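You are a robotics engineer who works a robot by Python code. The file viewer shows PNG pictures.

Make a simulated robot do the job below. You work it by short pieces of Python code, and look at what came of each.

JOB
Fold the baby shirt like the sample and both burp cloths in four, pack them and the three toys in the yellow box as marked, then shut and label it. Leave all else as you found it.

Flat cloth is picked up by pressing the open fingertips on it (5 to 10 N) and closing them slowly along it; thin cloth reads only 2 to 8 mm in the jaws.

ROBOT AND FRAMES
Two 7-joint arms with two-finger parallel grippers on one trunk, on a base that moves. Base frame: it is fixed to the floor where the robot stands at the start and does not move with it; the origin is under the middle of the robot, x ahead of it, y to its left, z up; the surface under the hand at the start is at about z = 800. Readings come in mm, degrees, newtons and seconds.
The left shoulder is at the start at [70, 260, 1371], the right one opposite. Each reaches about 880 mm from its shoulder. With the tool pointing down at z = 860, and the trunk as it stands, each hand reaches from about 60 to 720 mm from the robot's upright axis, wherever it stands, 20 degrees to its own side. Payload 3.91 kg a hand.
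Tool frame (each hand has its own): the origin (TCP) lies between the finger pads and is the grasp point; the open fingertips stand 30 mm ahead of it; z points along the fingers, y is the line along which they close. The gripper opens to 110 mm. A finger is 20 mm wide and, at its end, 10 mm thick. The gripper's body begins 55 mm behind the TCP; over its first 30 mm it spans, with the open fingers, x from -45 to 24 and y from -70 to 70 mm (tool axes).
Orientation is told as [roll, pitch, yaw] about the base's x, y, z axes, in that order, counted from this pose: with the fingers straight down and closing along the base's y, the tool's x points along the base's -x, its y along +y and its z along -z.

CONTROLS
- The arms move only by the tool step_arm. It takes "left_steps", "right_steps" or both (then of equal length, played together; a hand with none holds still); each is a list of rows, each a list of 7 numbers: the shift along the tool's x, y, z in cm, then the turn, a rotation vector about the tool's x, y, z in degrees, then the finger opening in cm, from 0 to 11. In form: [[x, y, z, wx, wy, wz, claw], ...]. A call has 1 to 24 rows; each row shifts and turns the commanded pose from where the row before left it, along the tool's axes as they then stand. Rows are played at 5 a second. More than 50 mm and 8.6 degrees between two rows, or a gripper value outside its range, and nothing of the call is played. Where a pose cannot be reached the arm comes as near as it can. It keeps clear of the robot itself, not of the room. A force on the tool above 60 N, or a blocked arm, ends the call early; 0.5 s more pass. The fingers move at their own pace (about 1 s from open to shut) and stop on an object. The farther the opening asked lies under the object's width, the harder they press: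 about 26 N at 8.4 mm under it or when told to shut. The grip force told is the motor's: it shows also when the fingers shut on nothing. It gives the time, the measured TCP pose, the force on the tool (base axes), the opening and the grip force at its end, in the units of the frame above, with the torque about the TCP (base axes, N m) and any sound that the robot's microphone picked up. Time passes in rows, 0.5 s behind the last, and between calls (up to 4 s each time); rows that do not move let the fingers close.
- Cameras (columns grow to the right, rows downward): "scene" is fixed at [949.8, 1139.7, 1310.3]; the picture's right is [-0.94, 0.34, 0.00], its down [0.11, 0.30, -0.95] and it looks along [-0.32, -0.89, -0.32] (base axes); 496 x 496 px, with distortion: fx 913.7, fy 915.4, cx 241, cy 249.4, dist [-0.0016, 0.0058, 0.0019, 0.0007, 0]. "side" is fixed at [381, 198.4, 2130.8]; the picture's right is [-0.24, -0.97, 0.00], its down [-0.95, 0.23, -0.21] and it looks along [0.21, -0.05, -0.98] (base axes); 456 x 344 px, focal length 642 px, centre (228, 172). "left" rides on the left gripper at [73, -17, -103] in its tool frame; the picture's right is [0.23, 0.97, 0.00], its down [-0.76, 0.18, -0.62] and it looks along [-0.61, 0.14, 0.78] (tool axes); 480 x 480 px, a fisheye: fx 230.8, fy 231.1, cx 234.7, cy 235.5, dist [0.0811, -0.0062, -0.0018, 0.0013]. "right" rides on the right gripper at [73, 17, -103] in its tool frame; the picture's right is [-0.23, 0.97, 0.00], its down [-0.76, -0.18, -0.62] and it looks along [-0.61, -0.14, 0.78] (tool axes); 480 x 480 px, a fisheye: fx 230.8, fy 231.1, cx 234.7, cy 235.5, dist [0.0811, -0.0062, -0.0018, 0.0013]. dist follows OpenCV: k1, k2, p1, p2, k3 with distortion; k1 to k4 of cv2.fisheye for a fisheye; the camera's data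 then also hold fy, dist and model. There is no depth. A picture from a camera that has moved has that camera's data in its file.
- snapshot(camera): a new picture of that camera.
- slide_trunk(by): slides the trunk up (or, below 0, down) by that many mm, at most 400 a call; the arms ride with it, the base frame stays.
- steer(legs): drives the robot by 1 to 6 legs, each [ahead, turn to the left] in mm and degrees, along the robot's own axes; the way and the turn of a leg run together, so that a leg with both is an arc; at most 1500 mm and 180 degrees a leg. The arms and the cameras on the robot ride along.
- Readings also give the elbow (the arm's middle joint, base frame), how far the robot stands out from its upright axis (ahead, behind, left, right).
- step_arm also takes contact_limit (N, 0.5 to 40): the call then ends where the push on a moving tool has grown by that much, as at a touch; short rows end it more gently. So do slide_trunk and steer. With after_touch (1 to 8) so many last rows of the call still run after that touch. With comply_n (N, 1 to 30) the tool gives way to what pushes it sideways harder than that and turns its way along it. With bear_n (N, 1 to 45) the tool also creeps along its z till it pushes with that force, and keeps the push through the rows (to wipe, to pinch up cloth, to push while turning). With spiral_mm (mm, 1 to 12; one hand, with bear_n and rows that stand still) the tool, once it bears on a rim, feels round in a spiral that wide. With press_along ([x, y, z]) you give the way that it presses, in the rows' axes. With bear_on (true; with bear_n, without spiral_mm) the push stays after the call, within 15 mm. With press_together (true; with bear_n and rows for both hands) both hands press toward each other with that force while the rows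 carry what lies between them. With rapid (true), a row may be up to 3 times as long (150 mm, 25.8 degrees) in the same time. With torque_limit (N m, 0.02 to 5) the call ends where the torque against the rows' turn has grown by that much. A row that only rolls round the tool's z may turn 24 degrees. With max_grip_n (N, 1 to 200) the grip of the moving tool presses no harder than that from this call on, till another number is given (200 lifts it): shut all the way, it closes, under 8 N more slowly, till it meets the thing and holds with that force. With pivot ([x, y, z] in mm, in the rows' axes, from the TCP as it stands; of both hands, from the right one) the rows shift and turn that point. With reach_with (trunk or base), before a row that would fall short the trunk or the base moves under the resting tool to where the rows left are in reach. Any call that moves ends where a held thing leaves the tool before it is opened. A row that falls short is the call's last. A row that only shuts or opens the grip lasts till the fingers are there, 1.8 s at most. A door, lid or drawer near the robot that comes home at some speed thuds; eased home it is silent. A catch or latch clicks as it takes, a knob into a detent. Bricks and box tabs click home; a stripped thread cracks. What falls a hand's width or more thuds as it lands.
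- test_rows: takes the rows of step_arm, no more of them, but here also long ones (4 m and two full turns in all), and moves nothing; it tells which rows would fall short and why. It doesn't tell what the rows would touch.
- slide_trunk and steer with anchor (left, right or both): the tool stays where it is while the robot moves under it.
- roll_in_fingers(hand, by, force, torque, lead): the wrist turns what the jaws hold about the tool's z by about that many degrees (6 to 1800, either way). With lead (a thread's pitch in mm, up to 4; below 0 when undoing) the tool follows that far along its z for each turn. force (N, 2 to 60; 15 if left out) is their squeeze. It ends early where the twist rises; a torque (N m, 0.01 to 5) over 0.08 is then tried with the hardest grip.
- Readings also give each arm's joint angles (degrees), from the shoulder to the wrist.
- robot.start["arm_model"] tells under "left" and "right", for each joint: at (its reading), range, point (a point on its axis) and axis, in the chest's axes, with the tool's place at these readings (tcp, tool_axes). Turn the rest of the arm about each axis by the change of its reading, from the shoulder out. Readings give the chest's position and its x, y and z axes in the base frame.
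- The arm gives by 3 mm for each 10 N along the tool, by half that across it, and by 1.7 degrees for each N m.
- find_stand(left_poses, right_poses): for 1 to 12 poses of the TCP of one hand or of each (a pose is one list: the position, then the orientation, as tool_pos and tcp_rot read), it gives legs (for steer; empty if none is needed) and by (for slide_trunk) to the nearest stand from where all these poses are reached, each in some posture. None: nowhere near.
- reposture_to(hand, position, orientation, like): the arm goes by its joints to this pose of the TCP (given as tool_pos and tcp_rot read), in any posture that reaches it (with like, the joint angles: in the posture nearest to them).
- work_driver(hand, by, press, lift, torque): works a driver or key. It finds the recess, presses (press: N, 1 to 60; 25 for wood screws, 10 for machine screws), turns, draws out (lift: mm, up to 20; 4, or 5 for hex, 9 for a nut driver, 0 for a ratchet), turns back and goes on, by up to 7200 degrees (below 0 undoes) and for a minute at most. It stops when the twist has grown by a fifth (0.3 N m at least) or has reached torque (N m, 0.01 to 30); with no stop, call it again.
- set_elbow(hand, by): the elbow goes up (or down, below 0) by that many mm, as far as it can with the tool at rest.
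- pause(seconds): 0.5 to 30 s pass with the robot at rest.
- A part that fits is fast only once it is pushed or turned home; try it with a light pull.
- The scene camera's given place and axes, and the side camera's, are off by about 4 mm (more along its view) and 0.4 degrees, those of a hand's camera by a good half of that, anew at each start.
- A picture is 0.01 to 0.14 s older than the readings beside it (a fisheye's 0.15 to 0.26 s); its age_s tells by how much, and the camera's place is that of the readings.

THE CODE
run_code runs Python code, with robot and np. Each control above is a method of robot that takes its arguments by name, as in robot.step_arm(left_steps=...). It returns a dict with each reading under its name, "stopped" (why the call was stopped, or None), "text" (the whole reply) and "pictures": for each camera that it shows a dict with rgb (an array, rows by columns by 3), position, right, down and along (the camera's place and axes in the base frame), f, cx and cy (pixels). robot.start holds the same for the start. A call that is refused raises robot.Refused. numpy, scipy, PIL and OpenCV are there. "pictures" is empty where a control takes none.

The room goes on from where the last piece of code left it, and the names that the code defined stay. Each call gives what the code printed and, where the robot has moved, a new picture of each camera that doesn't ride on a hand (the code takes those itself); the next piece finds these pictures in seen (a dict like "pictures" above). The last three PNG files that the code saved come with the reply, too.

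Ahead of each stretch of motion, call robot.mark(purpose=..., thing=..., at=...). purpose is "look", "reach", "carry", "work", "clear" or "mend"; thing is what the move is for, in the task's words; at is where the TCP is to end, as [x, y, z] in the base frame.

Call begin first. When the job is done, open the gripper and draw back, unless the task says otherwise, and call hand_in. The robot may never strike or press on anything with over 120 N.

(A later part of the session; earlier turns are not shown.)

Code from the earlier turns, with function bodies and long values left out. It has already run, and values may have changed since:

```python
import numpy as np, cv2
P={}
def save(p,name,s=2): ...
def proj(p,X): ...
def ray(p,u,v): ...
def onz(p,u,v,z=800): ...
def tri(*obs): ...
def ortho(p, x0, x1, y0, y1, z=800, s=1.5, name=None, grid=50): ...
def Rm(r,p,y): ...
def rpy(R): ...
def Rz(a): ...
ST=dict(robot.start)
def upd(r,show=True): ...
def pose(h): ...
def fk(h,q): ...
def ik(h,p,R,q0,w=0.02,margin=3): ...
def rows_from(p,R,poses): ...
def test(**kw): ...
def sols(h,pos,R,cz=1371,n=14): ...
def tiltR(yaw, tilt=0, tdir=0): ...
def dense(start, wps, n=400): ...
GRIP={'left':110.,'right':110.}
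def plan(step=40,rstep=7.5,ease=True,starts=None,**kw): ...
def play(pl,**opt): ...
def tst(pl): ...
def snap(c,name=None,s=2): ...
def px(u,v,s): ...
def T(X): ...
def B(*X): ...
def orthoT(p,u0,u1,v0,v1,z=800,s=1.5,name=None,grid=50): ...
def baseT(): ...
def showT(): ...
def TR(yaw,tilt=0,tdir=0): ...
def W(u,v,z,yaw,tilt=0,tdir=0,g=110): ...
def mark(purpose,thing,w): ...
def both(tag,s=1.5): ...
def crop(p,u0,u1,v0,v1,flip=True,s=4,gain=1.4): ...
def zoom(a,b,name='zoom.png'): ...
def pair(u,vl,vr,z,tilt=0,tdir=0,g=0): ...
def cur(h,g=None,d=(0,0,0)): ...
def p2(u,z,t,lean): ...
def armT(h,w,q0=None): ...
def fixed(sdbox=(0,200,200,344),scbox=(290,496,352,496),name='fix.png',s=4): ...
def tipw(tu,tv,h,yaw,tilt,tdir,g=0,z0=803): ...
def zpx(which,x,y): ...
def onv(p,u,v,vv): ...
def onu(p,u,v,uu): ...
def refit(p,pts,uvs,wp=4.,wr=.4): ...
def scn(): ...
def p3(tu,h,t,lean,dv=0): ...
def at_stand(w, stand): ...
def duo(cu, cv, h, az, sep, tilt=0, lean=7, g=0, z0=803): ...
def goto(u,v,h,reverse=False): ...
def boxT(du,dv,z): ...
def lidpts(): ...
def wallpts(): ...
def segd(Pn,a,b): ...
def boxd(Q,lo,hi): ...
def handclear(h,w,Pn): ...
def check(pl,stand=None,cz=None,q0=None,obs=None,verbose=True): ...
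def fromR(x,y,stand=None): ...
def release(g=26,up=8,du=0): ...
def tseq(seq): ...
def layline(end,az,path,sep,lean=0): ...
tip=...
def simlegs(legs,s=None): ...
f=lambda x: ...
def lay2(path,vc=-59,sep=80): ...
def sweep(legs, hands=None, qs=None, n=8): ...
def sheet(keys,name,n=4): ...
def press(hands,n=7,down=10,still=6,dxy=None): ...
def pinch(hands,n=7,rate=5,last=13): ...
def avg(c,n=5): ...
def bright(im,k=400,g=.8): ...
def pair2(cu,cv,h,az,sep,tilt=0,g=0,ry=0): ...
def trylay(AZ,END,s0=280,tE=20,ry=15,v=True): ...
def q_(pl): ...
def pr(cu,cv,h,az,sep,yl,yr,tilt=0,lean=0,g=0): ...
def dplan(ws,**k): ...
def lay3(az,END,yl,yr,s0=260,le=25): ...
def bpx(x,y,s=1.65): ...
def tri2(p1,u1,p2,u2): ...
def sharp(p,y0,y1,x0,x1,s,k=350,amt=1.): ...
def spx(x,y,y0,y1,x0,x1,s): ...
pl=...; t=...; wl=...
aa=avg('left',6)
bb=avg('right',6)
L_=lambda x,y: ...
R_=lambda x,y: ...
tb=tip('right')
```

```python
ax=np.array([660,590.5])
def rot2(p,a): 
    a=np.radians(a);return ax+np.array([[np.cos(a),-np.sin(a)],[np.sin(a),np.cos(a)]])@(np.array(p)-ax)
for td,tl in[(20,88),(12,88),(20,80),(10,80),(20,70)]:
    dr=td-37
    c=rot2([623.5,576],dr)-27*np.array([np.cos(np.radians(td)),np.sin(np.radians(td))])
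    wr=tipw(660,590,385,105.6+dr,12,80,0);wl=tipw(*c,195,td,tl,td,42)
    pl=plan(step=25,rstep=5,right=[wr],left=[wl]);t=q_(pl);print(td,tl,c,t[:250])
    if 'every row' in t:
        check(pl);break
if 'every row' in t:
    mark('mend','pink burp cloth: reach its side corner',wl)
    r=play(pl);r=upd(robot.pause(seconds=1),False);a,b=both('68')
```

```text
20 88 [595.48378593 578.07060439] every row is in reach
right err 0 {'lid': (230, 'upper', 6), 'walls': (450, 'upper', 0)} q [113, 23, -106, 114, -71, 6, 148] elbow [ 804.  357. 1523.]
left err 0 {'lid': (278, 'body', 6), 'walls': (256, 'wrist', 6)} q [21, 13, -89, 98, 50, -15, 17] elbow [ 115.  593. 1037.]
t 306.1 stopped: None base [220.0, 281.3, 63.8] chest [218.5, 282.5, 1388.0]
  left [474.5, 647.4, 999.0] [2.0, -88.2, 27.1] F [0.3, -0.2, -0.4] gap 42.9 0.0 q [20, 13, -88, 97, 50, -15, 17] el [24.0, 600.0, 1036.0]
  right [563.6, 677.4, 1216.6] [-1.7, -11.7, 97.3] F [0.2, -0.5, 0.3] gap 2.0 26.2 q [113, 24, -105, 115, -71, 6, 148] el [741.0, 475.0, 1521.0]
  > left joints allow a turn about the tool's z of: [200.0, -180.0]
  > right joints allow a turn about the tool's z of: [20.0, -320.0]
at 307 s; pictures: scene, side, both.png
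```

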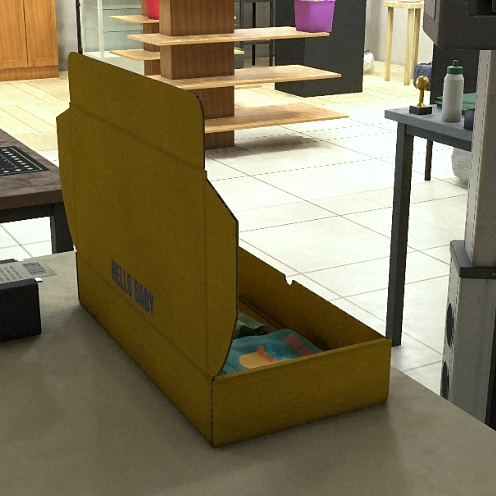

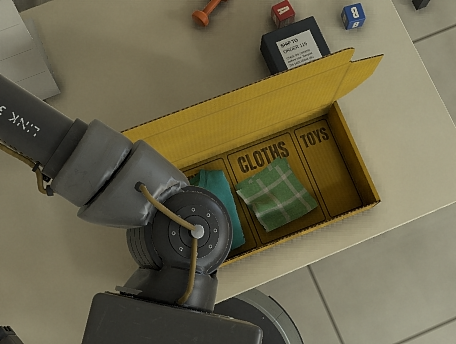

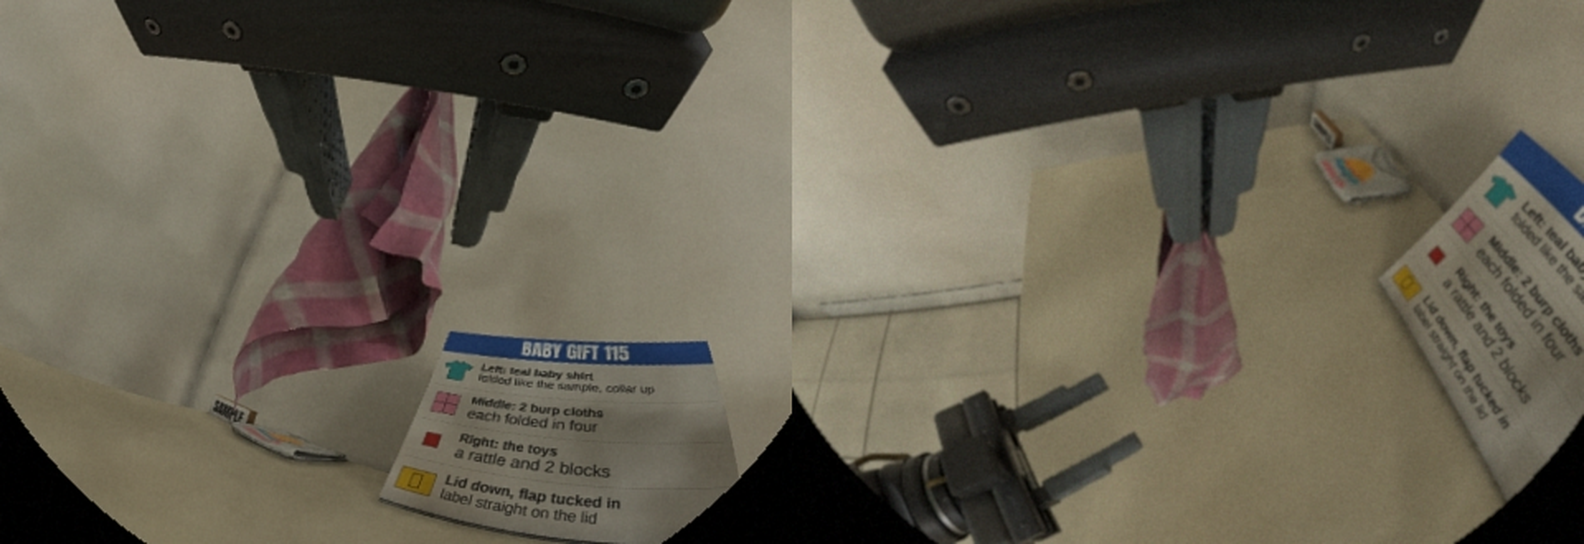

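```python
aa=avg('left',6);bb=avg('right',6);P['l69']=aa;P['r69']=bb
save(np.hstack([sharp(aa,110,260,190,300,7,380),sharp(bb,50,200,210,320,7,360)]),'o1.png',1)
```

```text
at 307 s; pictures: o1.png
```

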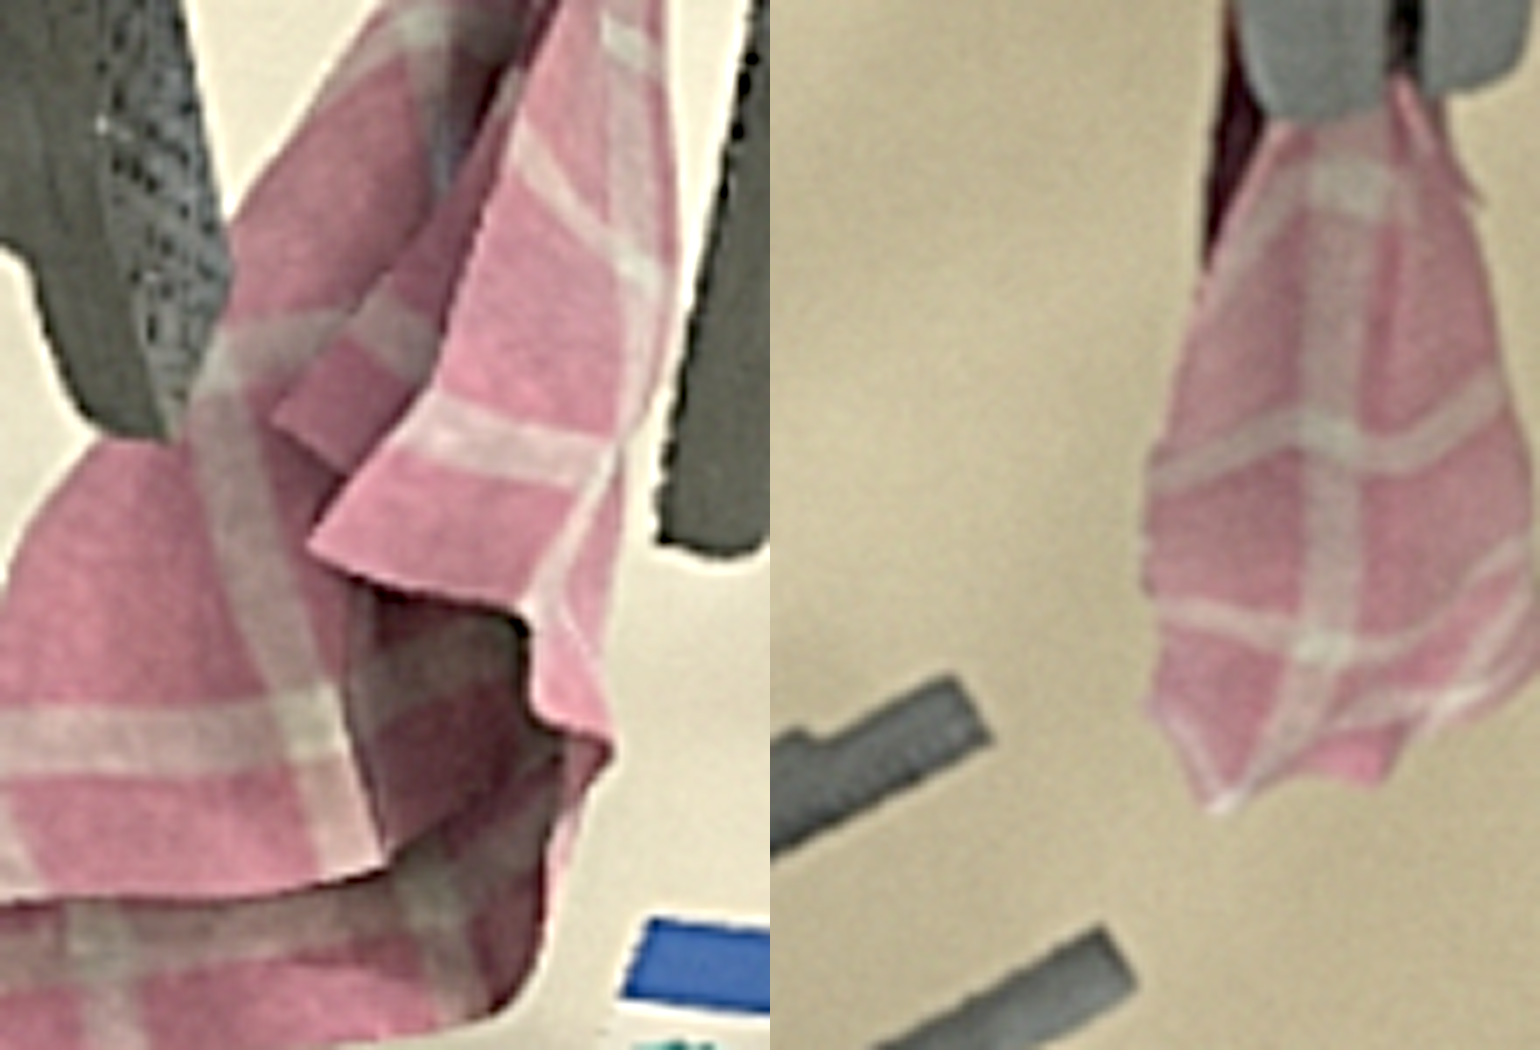

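```python
L2=lambda x,y:spx(x,y,110,260,190,300,7);R2=lambda x,y:spx(x-770,y,50,200,210,320,7)
pL,RL=pose('left')
def tl_(X): return (RL.T@(B(*X)-pL)).round(1)
for nm,(l,r_) in dict(A=((308,546),(1143,702)),A2=((528,612),(1212,812)),e=((420,418),(1160,608))).items():
    X,e=tri2(aa,L2(*l),bb,R2(*r_));print(nm,X,e,'tool',tl_(X))
# other points: earlier view turned with the cloth
def turned(p,a):
    q=dict(p);Q=Rz(a);o=B(660,590.5,0)
    q['position']=Q@(np.array(p['position'])-o)+o
    for k in('right','down','along'): q[k]=Q@np.array(p[k])
    return q
a67=turned(P['l67'],-17)
for nm,(l,l0) in dict(A=((308,546),(550,543)),C2=((272,418),(473,400)),bulge=((385,862),(490,668))).items():
    X,e=tri2(aa,L2(*l),a67,L_(*l0));print(nm,X,e,'tool',tl_(X))
print('tip check',tri2(aa,L2(660,540),bb,R2(1105,925)),tl_(tri2(aa,L2(660,540),bb,R2(1105,925))[0]))
```

```text
A [616.  599.5 993.1] 5.0 tool [ 4.  12.6 57.3]
A2 [624.6 576.5 991.4] 4.5 tool [  5.7 -12.   57.4]
e [ 627.   602.3 1019.3] 5.9 tool [-22.6  11.4  67.7]
A [613.2 600.6 993.2] 0.1 tool [ 4.  14.6 55.1]
C2 [ 622.6  616.7 1014.1] 0.3 tool [-17.4  26.4  68.8]
bulge [658.9 604.5 971.6] 0.8 tool [ 24.1   2.3 100. ]
tip check (array([603. , 558.4, 991.2]), 0.1) [  6.8 -21.4  30.9]
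at 307 s; pictures: none, as the robot has not moved
```

```python
mark('mend','pink burp cloth: grasp its side corner',pL+RL@np.array([0,0,40.]))
rows=[[0,0,.8,0,0,0,4.2],[0,0,1.4,0,0,0,4.2],[0,0,1.2,0,0,0,4.0],[0,0,.6,0,0,0,3.6]]+[[0,0,0,0,0,0,g] for g in(3.1,2.6,2.1,1.7,1.3,0,0)]
r=upd(robot.step_arm(left_steps=rows));GRIP['left']=0.
a,b=both('70')
save(np.hstack([sharp(a,110,260,190,300,7,380),sharp(b,50,200,210,320,7,360)]),'o1.png',1)
```

```text
t 311.0 stopped: None base [220.0, 281.3, 63.8] chest [218.2, 282.5, 1387.7]
  left [510.2, 666.8, 997.6] [3.6, -88.2, 25.5] F [0.2, -0.2, -0.4] gap 2.2 25.9 q [24, 9, -87, 90, 47, -16, 21] el [56.0, 609.0, 1041.0]
  right [563.5, 677.5, 1216.8] [-1.8, -11.7, 97.4] F [0.2, -0.5, 0.3] gap 2.0 26.2 q [113, 24, -105, 115, -71, 6, 148] el [741.0, 475.0, 1521.0]
  > left joints allow a turn about the tool's z of: [210.0, -180.0]
at 311 s; pictures: scene, side, both.png, o1.png
```

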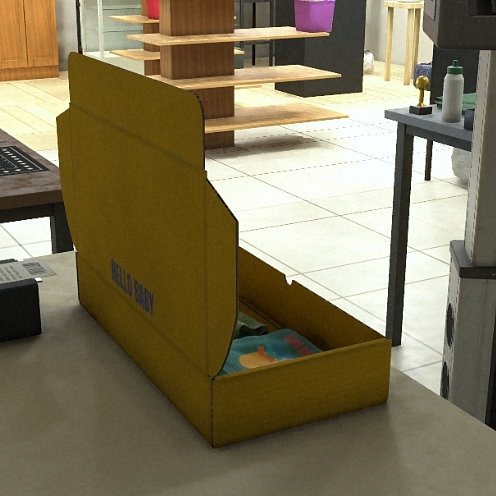

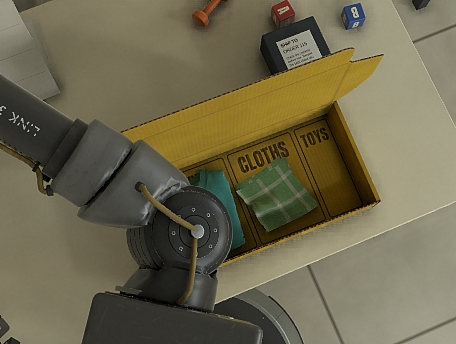

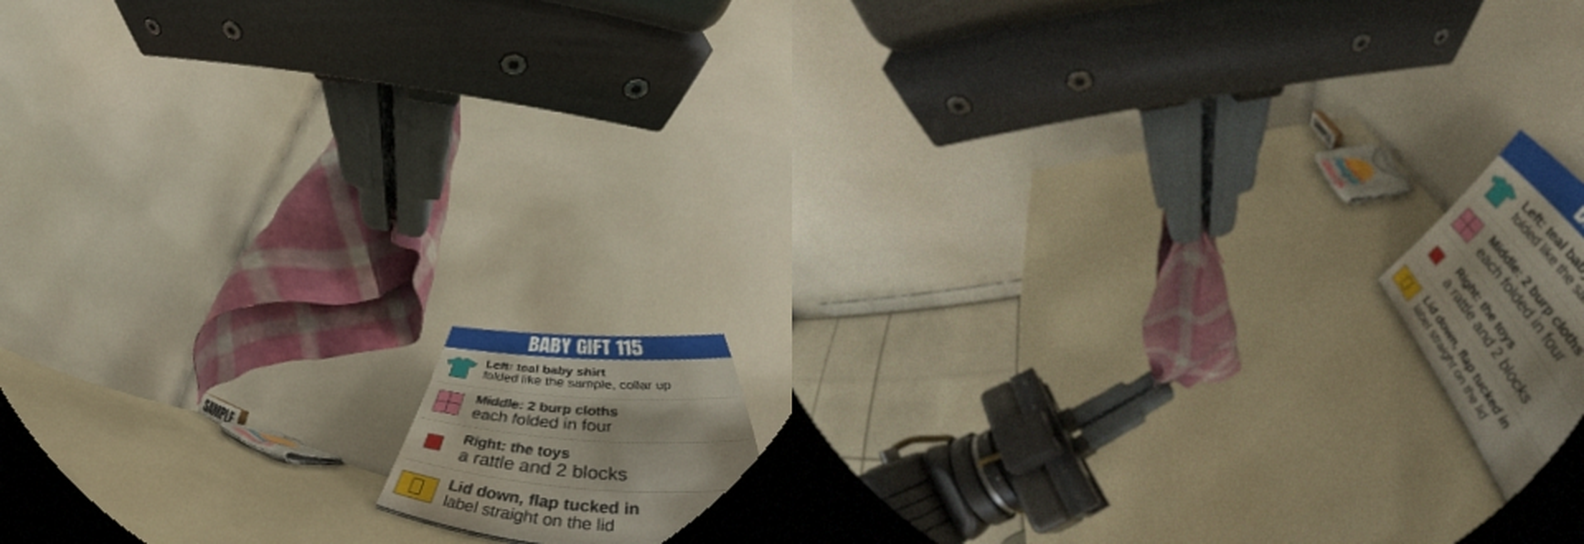

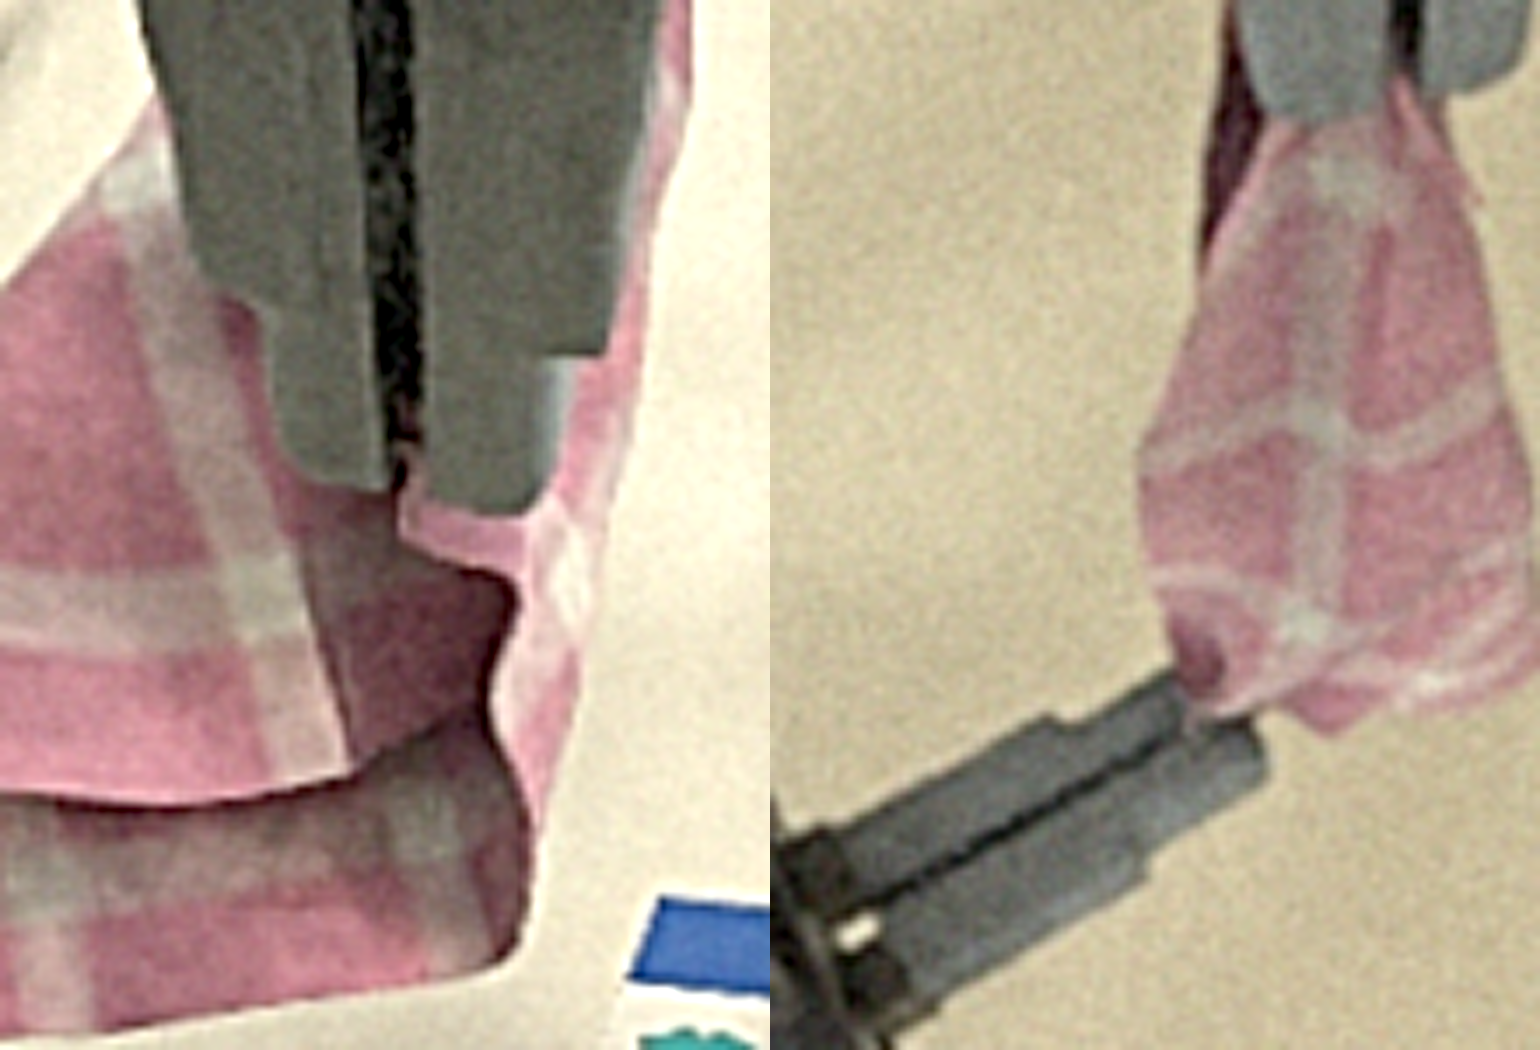

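```python
AZ=78;END=np.array([590,562.]);e=np.array([np.cos(np.radians(AZ)),np.sin(np.radians(AZ))])
s0=280
w1=(tipw(560,680,215,5,46,5,0),tipw(692,680,345,92,12,80,0))
w2=pair2(*(END+e*s0),262,AZ,196,14,ry=12)
pl=dplan([w1,w2],step=32,rstep=7);t=q_(pl);print(t);check(pl)
print([round(np.linalg.norm((l[0]+30*l[1][:,2])-(r_[0]+30*r_[1][:,2]))) for l,r_ in zip(pl['left'],pl['right'])])
if 'every row' in t:
    mark('mend','pink burp cloth: hang it open',w2[0])
    r=play(pl);a,b=both('71')
```

```text
every row is in reach
left err 0 {'lid': (275, 'body', 0), 'walls': (270, 'wrist', 0)} q [88, 4, -94, 56, -82, -13, 75] elbow [ 307.  760. 1373.]
right err 0 {'lid': (221, 'upper', 11), 'walls': (449, 'upper', 14)} q [93, -11, -135, 27, -52, 34, 111] elbow [ 648.  508. 1382.]
[192, 190, 190, 189, 188, 187, 186, 184, 182, 180, 180, 182, 186, 192, 196]
t 314.7 stopped: None base [220.0, 281.3, 63.8] chest [218.1, 282.8, 1386.1]
  left [416.1, 923.6, 1094.1] [13.9, -0.1, -3.3] F [0.1, 0.5, 0.1] gap 2.2 26.0 q [94, 2, -109, 60, -73, -1, 81] el [193.0, 794.0, 1404.0]
  right [611.1, 912.0, 1094.2] [-3.2, -14.0, 98.9] F [0.0, -0.8, 0.3] gap 2.0 26.3 q [92, -10, -130, 26, -56, 30, 106] el [564.0, 602.0, 1379.0]
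  > left joints allow a turn about the tool's z of: [270.0, -100.0]
  > right joints allow a turn about the tool's z of: [70.0, -300.0]
at 315 s; pictures: scene, side, both.png
```

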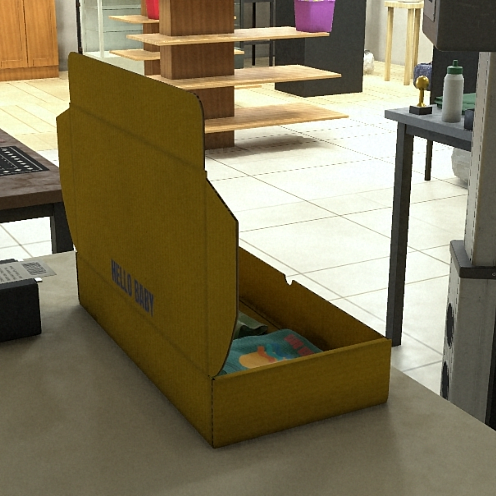

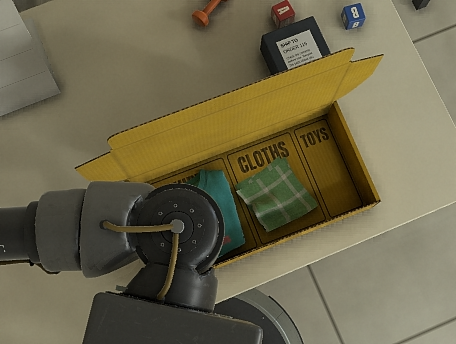

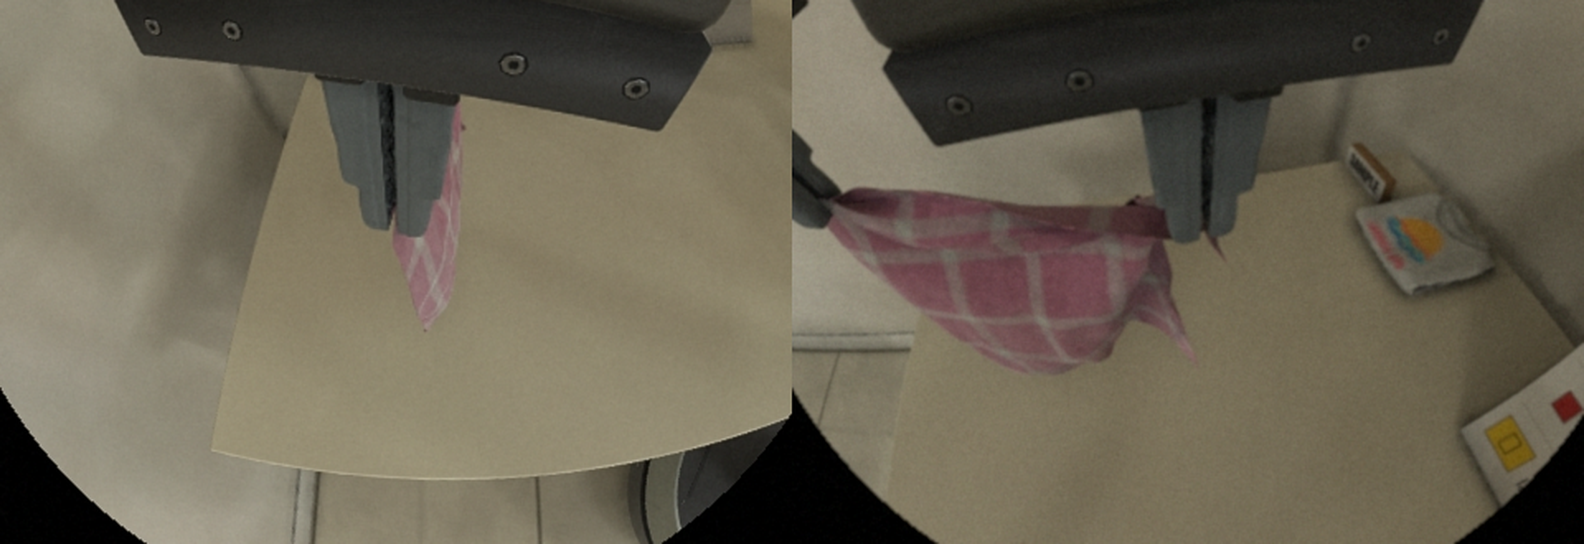

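```python
lay=[pair2(*(END+e*s),h,AZ,sp,t,ry=ry) for s,h,t,sp,ry in[(s0-25,215,16,201,10),(150,118,20,203,10),(60,42,20,203,10),(0,8,20,203,10)]]
pl=dplan(lay,step=26);t=q_(pl);print(t);check(pl)
if 'every row' in t:
    mark('mend','pink burp cloth: lay it out flat',lay[-1][0])
    r=play(pl);a,b=both('72')
```

```text
every row is in reach
left err 0 {'lid': (262, 'wrist', 15), 'walls': (245, 'body', 15)} q [63, -11, -121, 80, -72, -39, 121] elbow [ 350.  656. 1205.]
right err 0 {'lid': (89, 'upper', 15), 'walls': (171, 'cam', 15)} q [71, 26, -128, 95, -27, -33, 116] elbow [ 817.  339. 1254.]
t 322.1 stopped: None base [220.0, 281.3, 63.8] chest [218.3, 282.3, 1388.0]
  left [395.7, 638.9, 838.8] [20.2, -0.3, -3.4] F [3.1, 0.6, 0.0] gap 2.2 25.6 q [62, -11, -120, 79, -72, -40, 120] el [243.0, 700.0, 1203.0]
  right [598.3, 626.2, 841.1] [-3.3, -19.6, 97.7] F [-3.3, -0.6, 0.6] gap 2.0 26.1 q [68, 29, -122, 95, -30, -34, 111] el [764.0, 440.0, 1242.0]
  > left joints allow a turn about the tool's z of: [300.0, -70.0]
  > right joints allow a turn about the tool's z of: [210.0, -290.0]
at 322 s; pictures: scene, side, both.png
```

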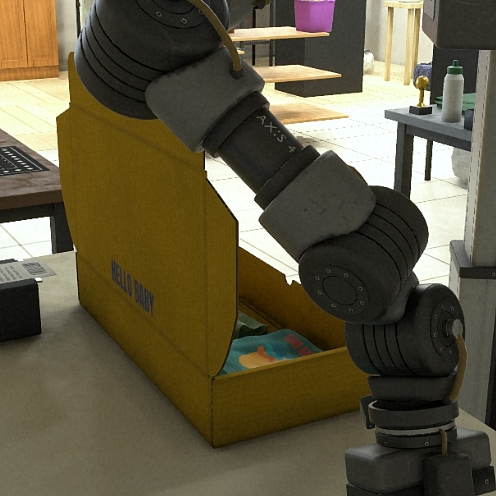

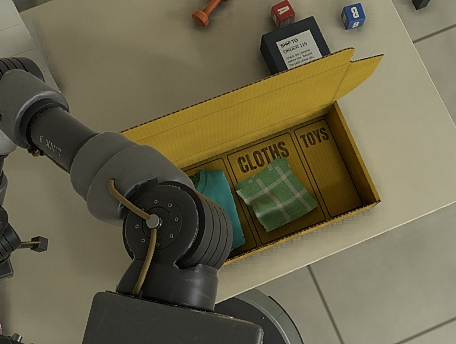

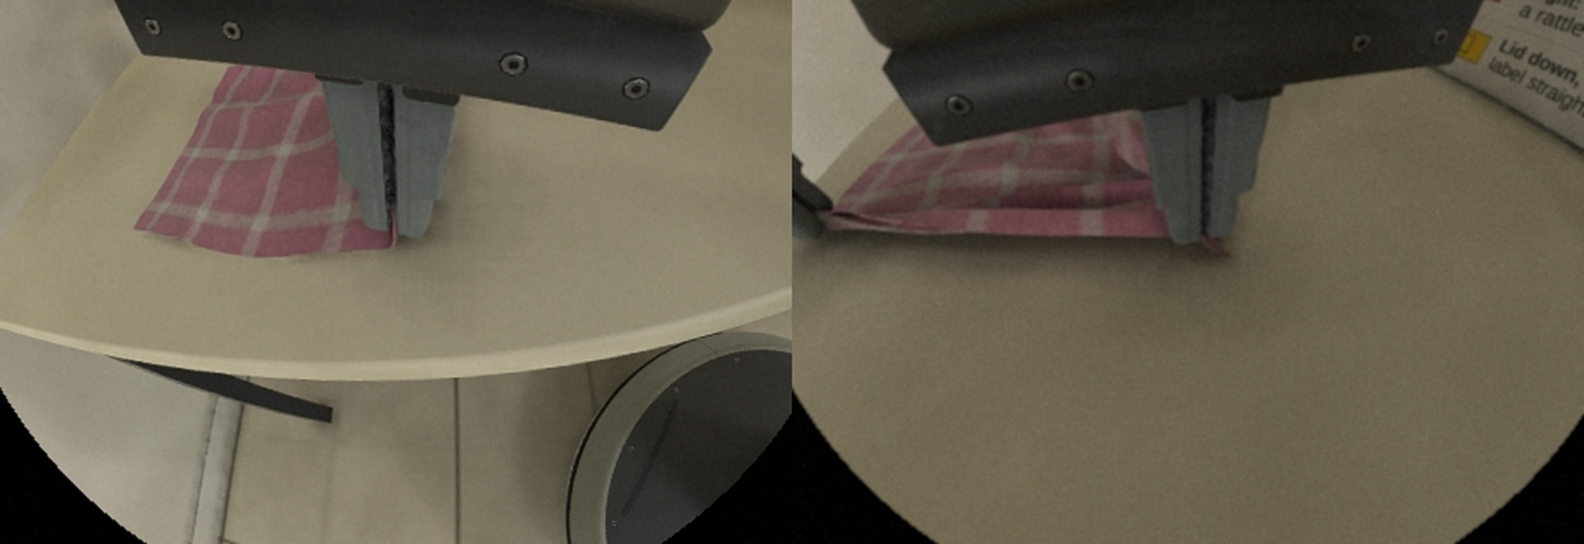

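```python
def rel(h,g,d): return [cur(h,g*.6,(d[0]*.2,d[1]*.2,0)),cur(h,g,(d[0]*.6,d[1]*.6,d[2]*.4)),cur(h,g,d)]
dl=(*(-10*e),8);dr=(*(-8*e),8)
hv=duo(*(END+e*110),125,AZ,250,0,0,40)
sl=rel('left',22,dl);sr=rel('right',24,dr)
p2=plan(rstep=8.3,starts={'left':sl[-1],'right':sr[-1]},left=[cur('left',30,(-5,-10,55)),hv[0]],right=[(cur('right',30,(5,-5,55))),hv[1]])
pl={'left':sl+p2['left'],'right':sr+p2['right']};t=q_(pl);print(t);check(pl)
if 'every row' in t:
    mark('clear','pink burp cloth',hv[0])
    r=play(pl);a,b=both('73')
    aa=avg('left',4);bb=avg('right',4);aa['rgb']=bright(aa['rgb'],330);bb['rgb']=bright(bb['rgb'],360)
    orthoT(aa,440,800,480,860,803,2.6,'o1.png',50);orthoT(bb,440,800,480,860,803,2.6,'o2.png',50)
```

```text
every row is in reach
left err 0 {'lid': (254, 'wrist', 3), 'walls': (235, 'body', 2)} q [78, 8, -105, 82, -72, -10, 98] elbow [ 281.  765. 1301.]
right err 0 {'lid': (75, 'upper', 0), 'walls': (164, 'cam', 2)} q [90, 7, -136, 68, -46, 16, 45] elbow [ 748.  451. 1368.]
t 326.2 stopped: None base [220.0, 281.3, 63.8] chest [218.0, 282.9, 1388.3]
  left [380.5, 763.1, 957.7] [0.0, 0.3, -3.6] F [-0.1, 0.3, -0.2] gap 40.3 0.2 q [81, 6, -112, 82, -67, -6, 100] el [171.0, 798.0, 1320.0]
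  right [631.3, 748.4, 957.9] [0.0, 0.4, 176.3] F [-0.2, -0.6, 0.3] gap 40.0 0.0 q [88, 9, -128, 66, -54, 12, 40] el [679.0, 554.0, 1353.0]
  > left joints allow a turn about the tool's z of: [290.0, -80.0]
  > right joints allow a turn about the tool's z of: [150.0, -220.0]
at 326 s; pictures: scene, side, both.png, o1.png, o2.png
```

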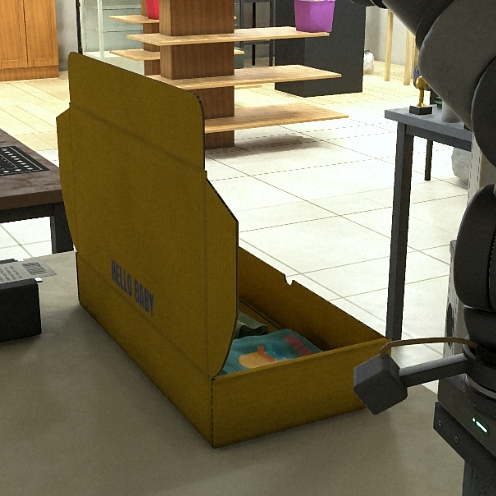

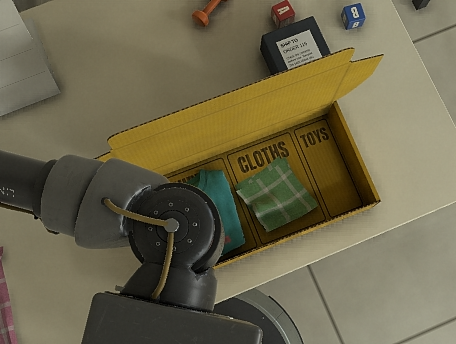

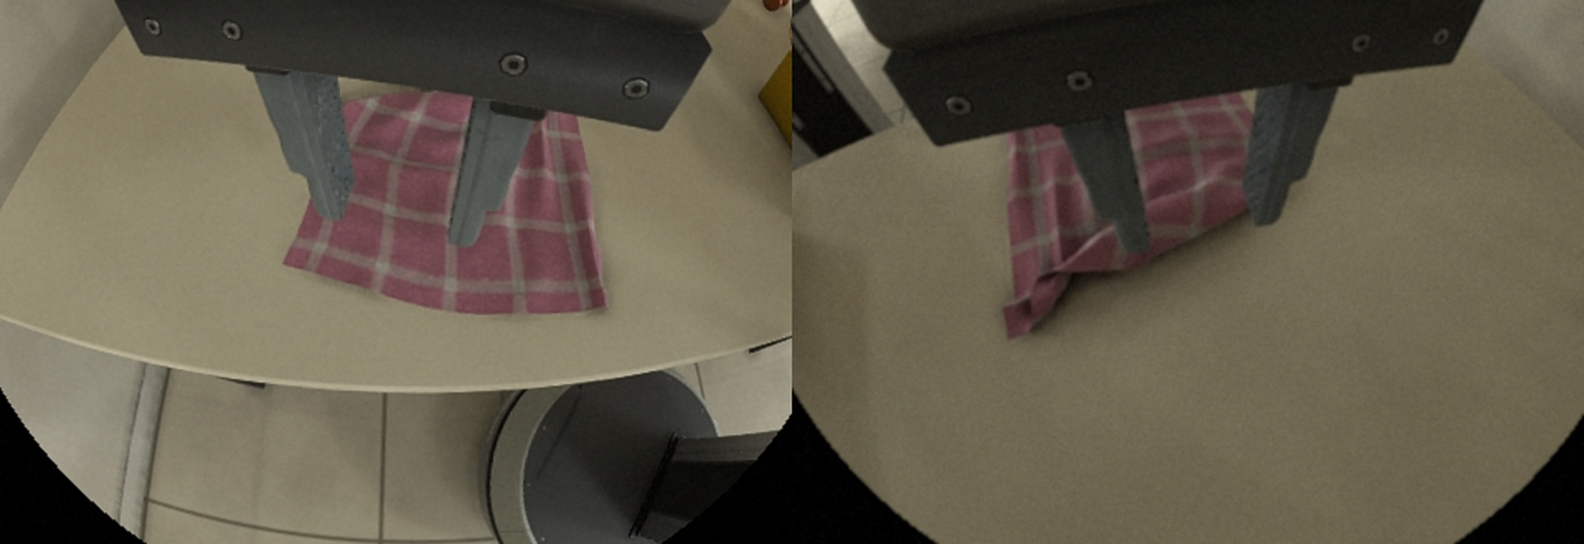

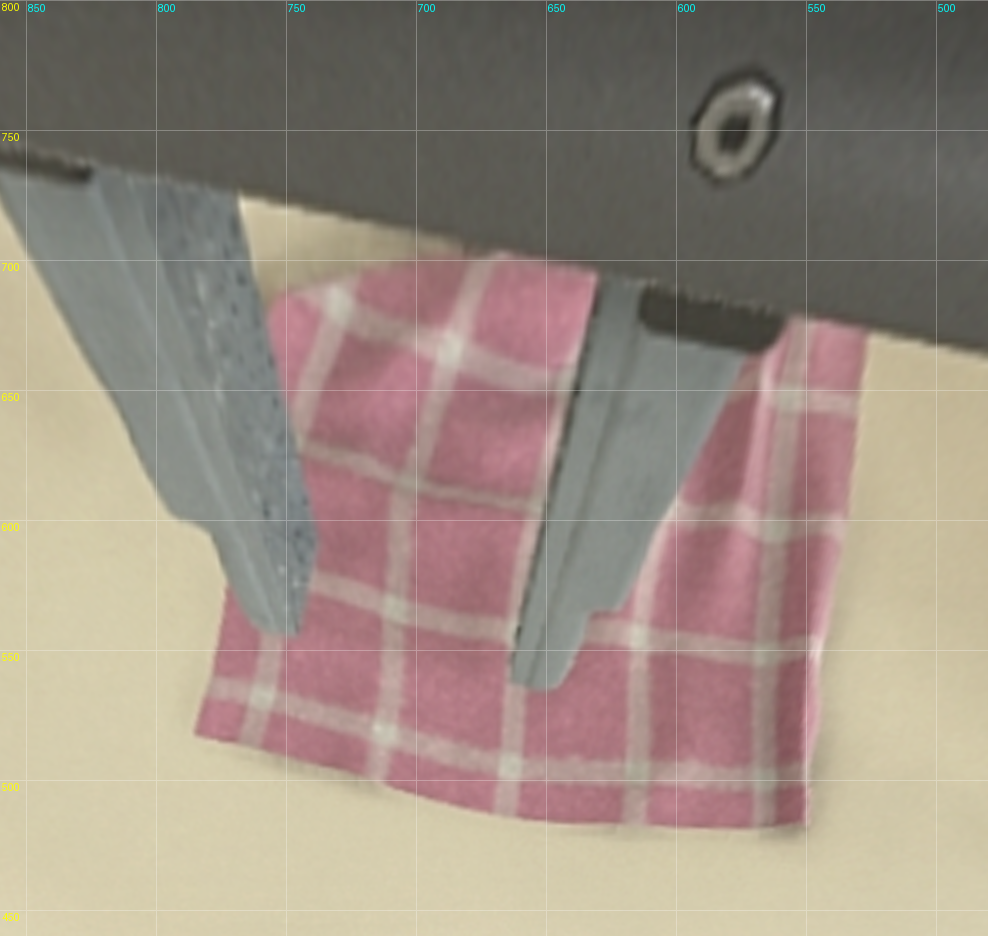

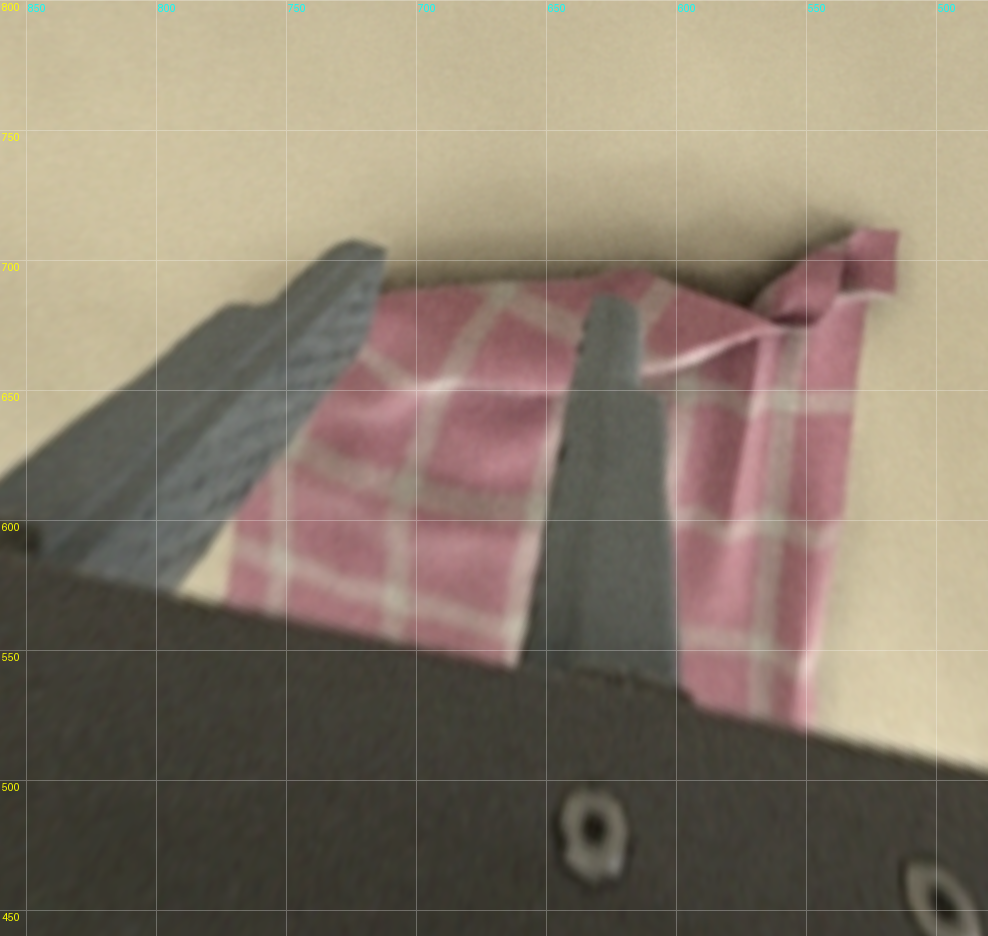

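```python
bb=avg('right',8);P['r74']=bb
save(sharp(bb,110,230,170,365,8,380),'o1.png',1)
```

```text
at 326 s; pictures: o1.png
```

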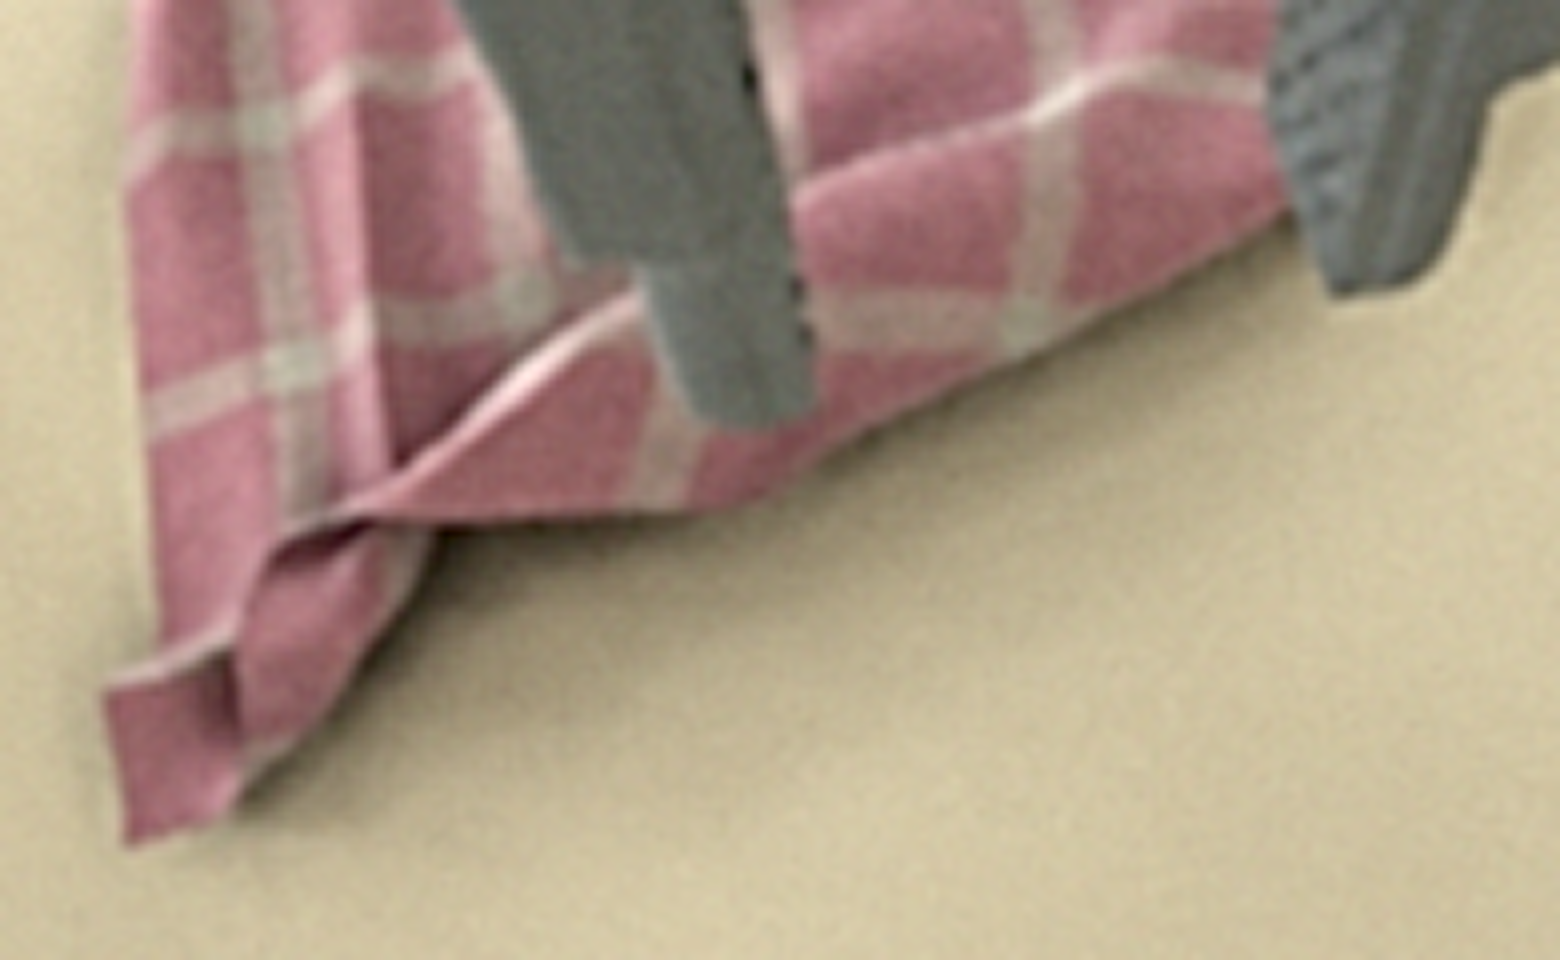

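```python
wl=tipw(538.5,759.5,9,-103,0,0,30);wr=tipw(508,568.5,9,89,0,0,30)
pl=plan(rstep=8.3,left=[tipw(530,750,50,-85,0,0,32),wl],right=[tipw(545,570,60,103,0,0,32),wr]);t=q_(pl);print(t);q=check(pl)
AZ=78;END=np.array([585,562.]);e=np.array([np.cos(np.radians(AZ)),np.sin(np.radians(AZ))]);s0=285
ws=[duo(560,680,130,5,200,0,0),duo(600,740,250,40,204,6,0),duo(*(END+e*s0),268,AZ,205,14,0)]
lay=[duo(*(END+e*s),h,AZ,205,t_,0) for s,h,t_ in[(s0-25,218,16),(150,118,20),(60,42,20),(0,8,20)]]
p2=dplan(ws+lay,starts={'left':wl,'right':wr});check(p2,q0=q);t2=test(left=[wl]+[w[0] for w in ws+lay],right=[wr]+[w[1] for w in ws+lay])
if 'every row' in t and 'every row' in t2['text']:
    mark('mend','pink burp cloth: pinch two corners',wl)
    r=play(pl);a,b=both('75')
```

```text
every row is in reach
left err 0 {'lid': (410, 'body', 0), 'walls': (426, 'body', 0)} q [73, -12, -145, 40, -40, 23, 3] elbow [ 360.  679. 1255.]
right err 0 {'lid': (142, 'upper', 11), 'walls': (246, 'cam', 11)} q [64, -1, -113, 79, -63, -21, 136] elbow [ 679.  447. 1214.]
left err 0 {'lid': (263, 'wrist', 24), 'walls': (245, 'body', 24)} q [65, -12, -125, 81, -69, -37, 124] elbow [ 358.  655. 1218.]
right err 0 {'lid': (118, 'upper', 24), 'walls': (210, 'body', 24)} q [76, 20, -140, 95, -20, -32, 43] elbow [ 802.  373. 1279.]
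every row is in reach
t 329.1 stopped: None base [220.0, 281.3, 63.8] chest [218.2, 282.5, 1387.8]
  left [417.2, 831.6, 841.3] [-0.1, -0.2, -94.2] F [-0.3, 0.3, -0.3] gap 31.2 0.1 q [68, -12, -129, 30, -53, 16, -14] el [249.0, 715.0, 1233.0]
  right [416.0, 638.0, 842.4] [0.2, 0.3, 97.7] F [0.0, -0.7, 0.4] gap 31.0 0.0 q [64, 0, -112, 79, -64, -21, 135] el [605.0, 544.0, 1211.0]
  > left joints allow a turn about the tool's z of: [170.0, -200.0]
  > right joints allow a turn about the tool's z of: [50.0, -320.0]
at 329 s; pictures: scene, side, both.png
```

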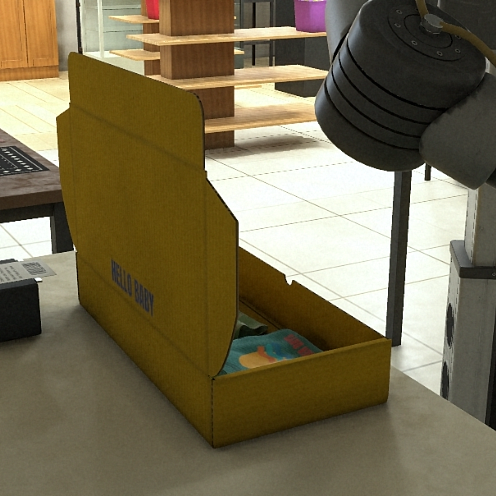

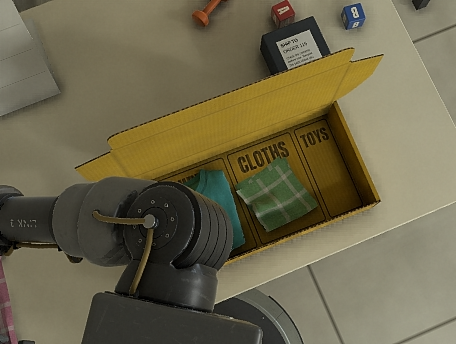

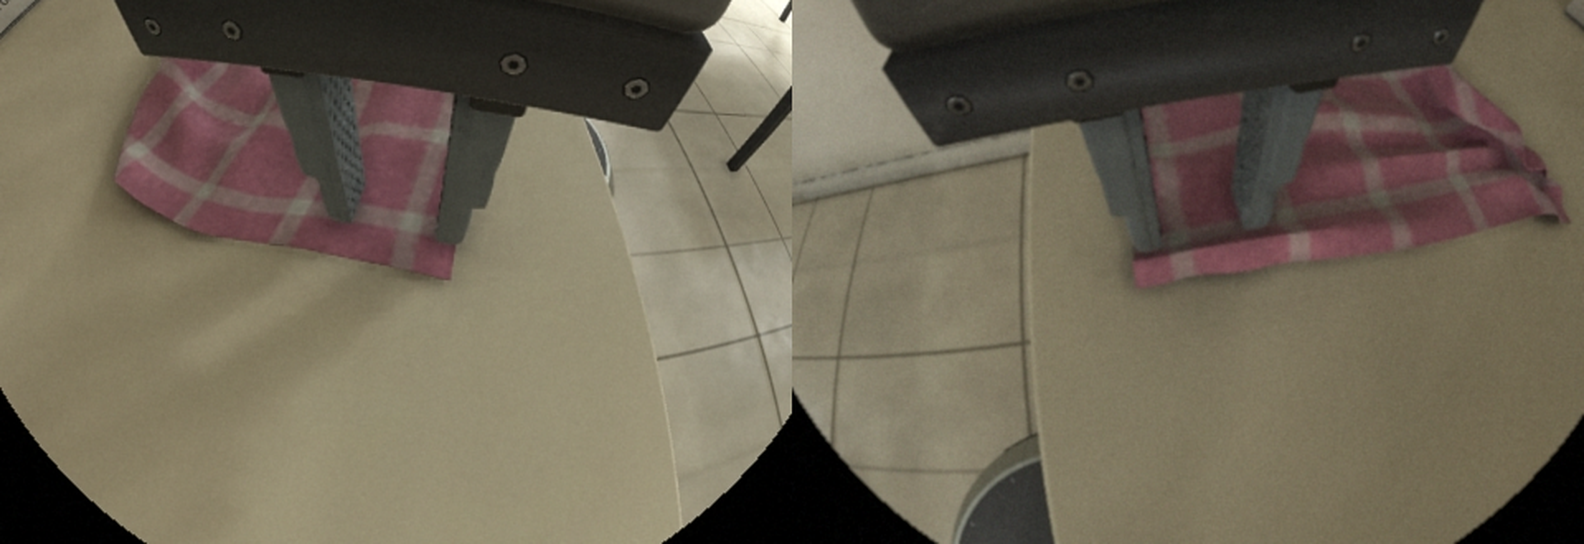

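```python
H2=['left','right']
r=press(H2,7,10,5)
r=pinch(H2,7,4.5)
print(ST['left_finger_gap'],ST['right_finger_gap'])
if min(ST['left_finger_gap'],ST['right_finger_gap'])>1:
    r=play(plan(step=9,left=[cur('left',0,(0,0,18))],right=[cur('right',0,(0,0,18))]))
a,b=both('76')
```

```text
t 331.2 stopped: None base [220.0, 281.3, 63.8] chest [217.5, 281.2, 1387.7]
  left [417.5, 832.8, 831.4] [0.1, 0.1, -94.0] F [-0.8, 0.6, 7.6] gap 20.7 0.5 q [66, -14, -133, 23, -52, 20, -14] el [257.0, 698.0, 1219.0]
  right [415.7, 638.3, 831.3] [0.2, -0.1, 97.8] F [0.4, -0.7, 6.0] gap 30.4 0.1 q [63, 0, -112, 77, -62, -22, 133] el [602.0, 541.0, 1204.0]
  > left joints allow a turn about the tool's z of: [170.0, -190.0]
  > right joints allow a turn about the tool's z of: [60.0, -320.0]
t 334.7 stopped: None base [220.0, 281.3, 63.8] chest [217.5, 281.2, 1387.7]
  left [417.5, 833.1, 831.4] [0.1, 0.0, -94.2] F [-0.2, 0.6, 6.4] gap 2.0 25.6 q [65, -14, -133, 23, -52, 20, -15] el [258.0, 696.0, 1218.0]
  right [415.4, 637.8, 831.3] [0.0, -0.1, 97.8] F [0.7, -0.6, 8.6] gap 1.8 26.0 q [63, 0, -112, 77, -63, -22, 133] el [602.0, 541.0, 1203.0]
  > left joints allow a turn about the tool's z of: [170.0, -190.0]
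  > right joints allow a turn about the tool's z of: [60.0, -320.0]
2.0 1.8
t 335.7 stopped: None base [220.0, 281.3, 63.8] chest [218.4, 282.3, 1387.7]
  left [417.0, 832.4, 846.8] [0.1, -0.2, -94.2] F [0.1, 0.1, -0.1] gap 2.0 26.0 q [69, -10, -126, 32, -54, 14, -15] el [245.0, 720.0, 1237.0]
  right [416.3, 637.7, 847.2] [-0.1, 0.0, 97.8] F [-0.1, -0.1, 0.3] gap 1.8 25.8 q [64, 1, -111, 80, -65, -22, 136] el [607.0, 543.0, 1212.0]
  > left joints allow a turn about the tool's z of: [170.0, -230.0]
  > right joints allow a turn about the tool's z of: [50.0, -330.0]
at 336 s; pictures: scene, side, both.png
```

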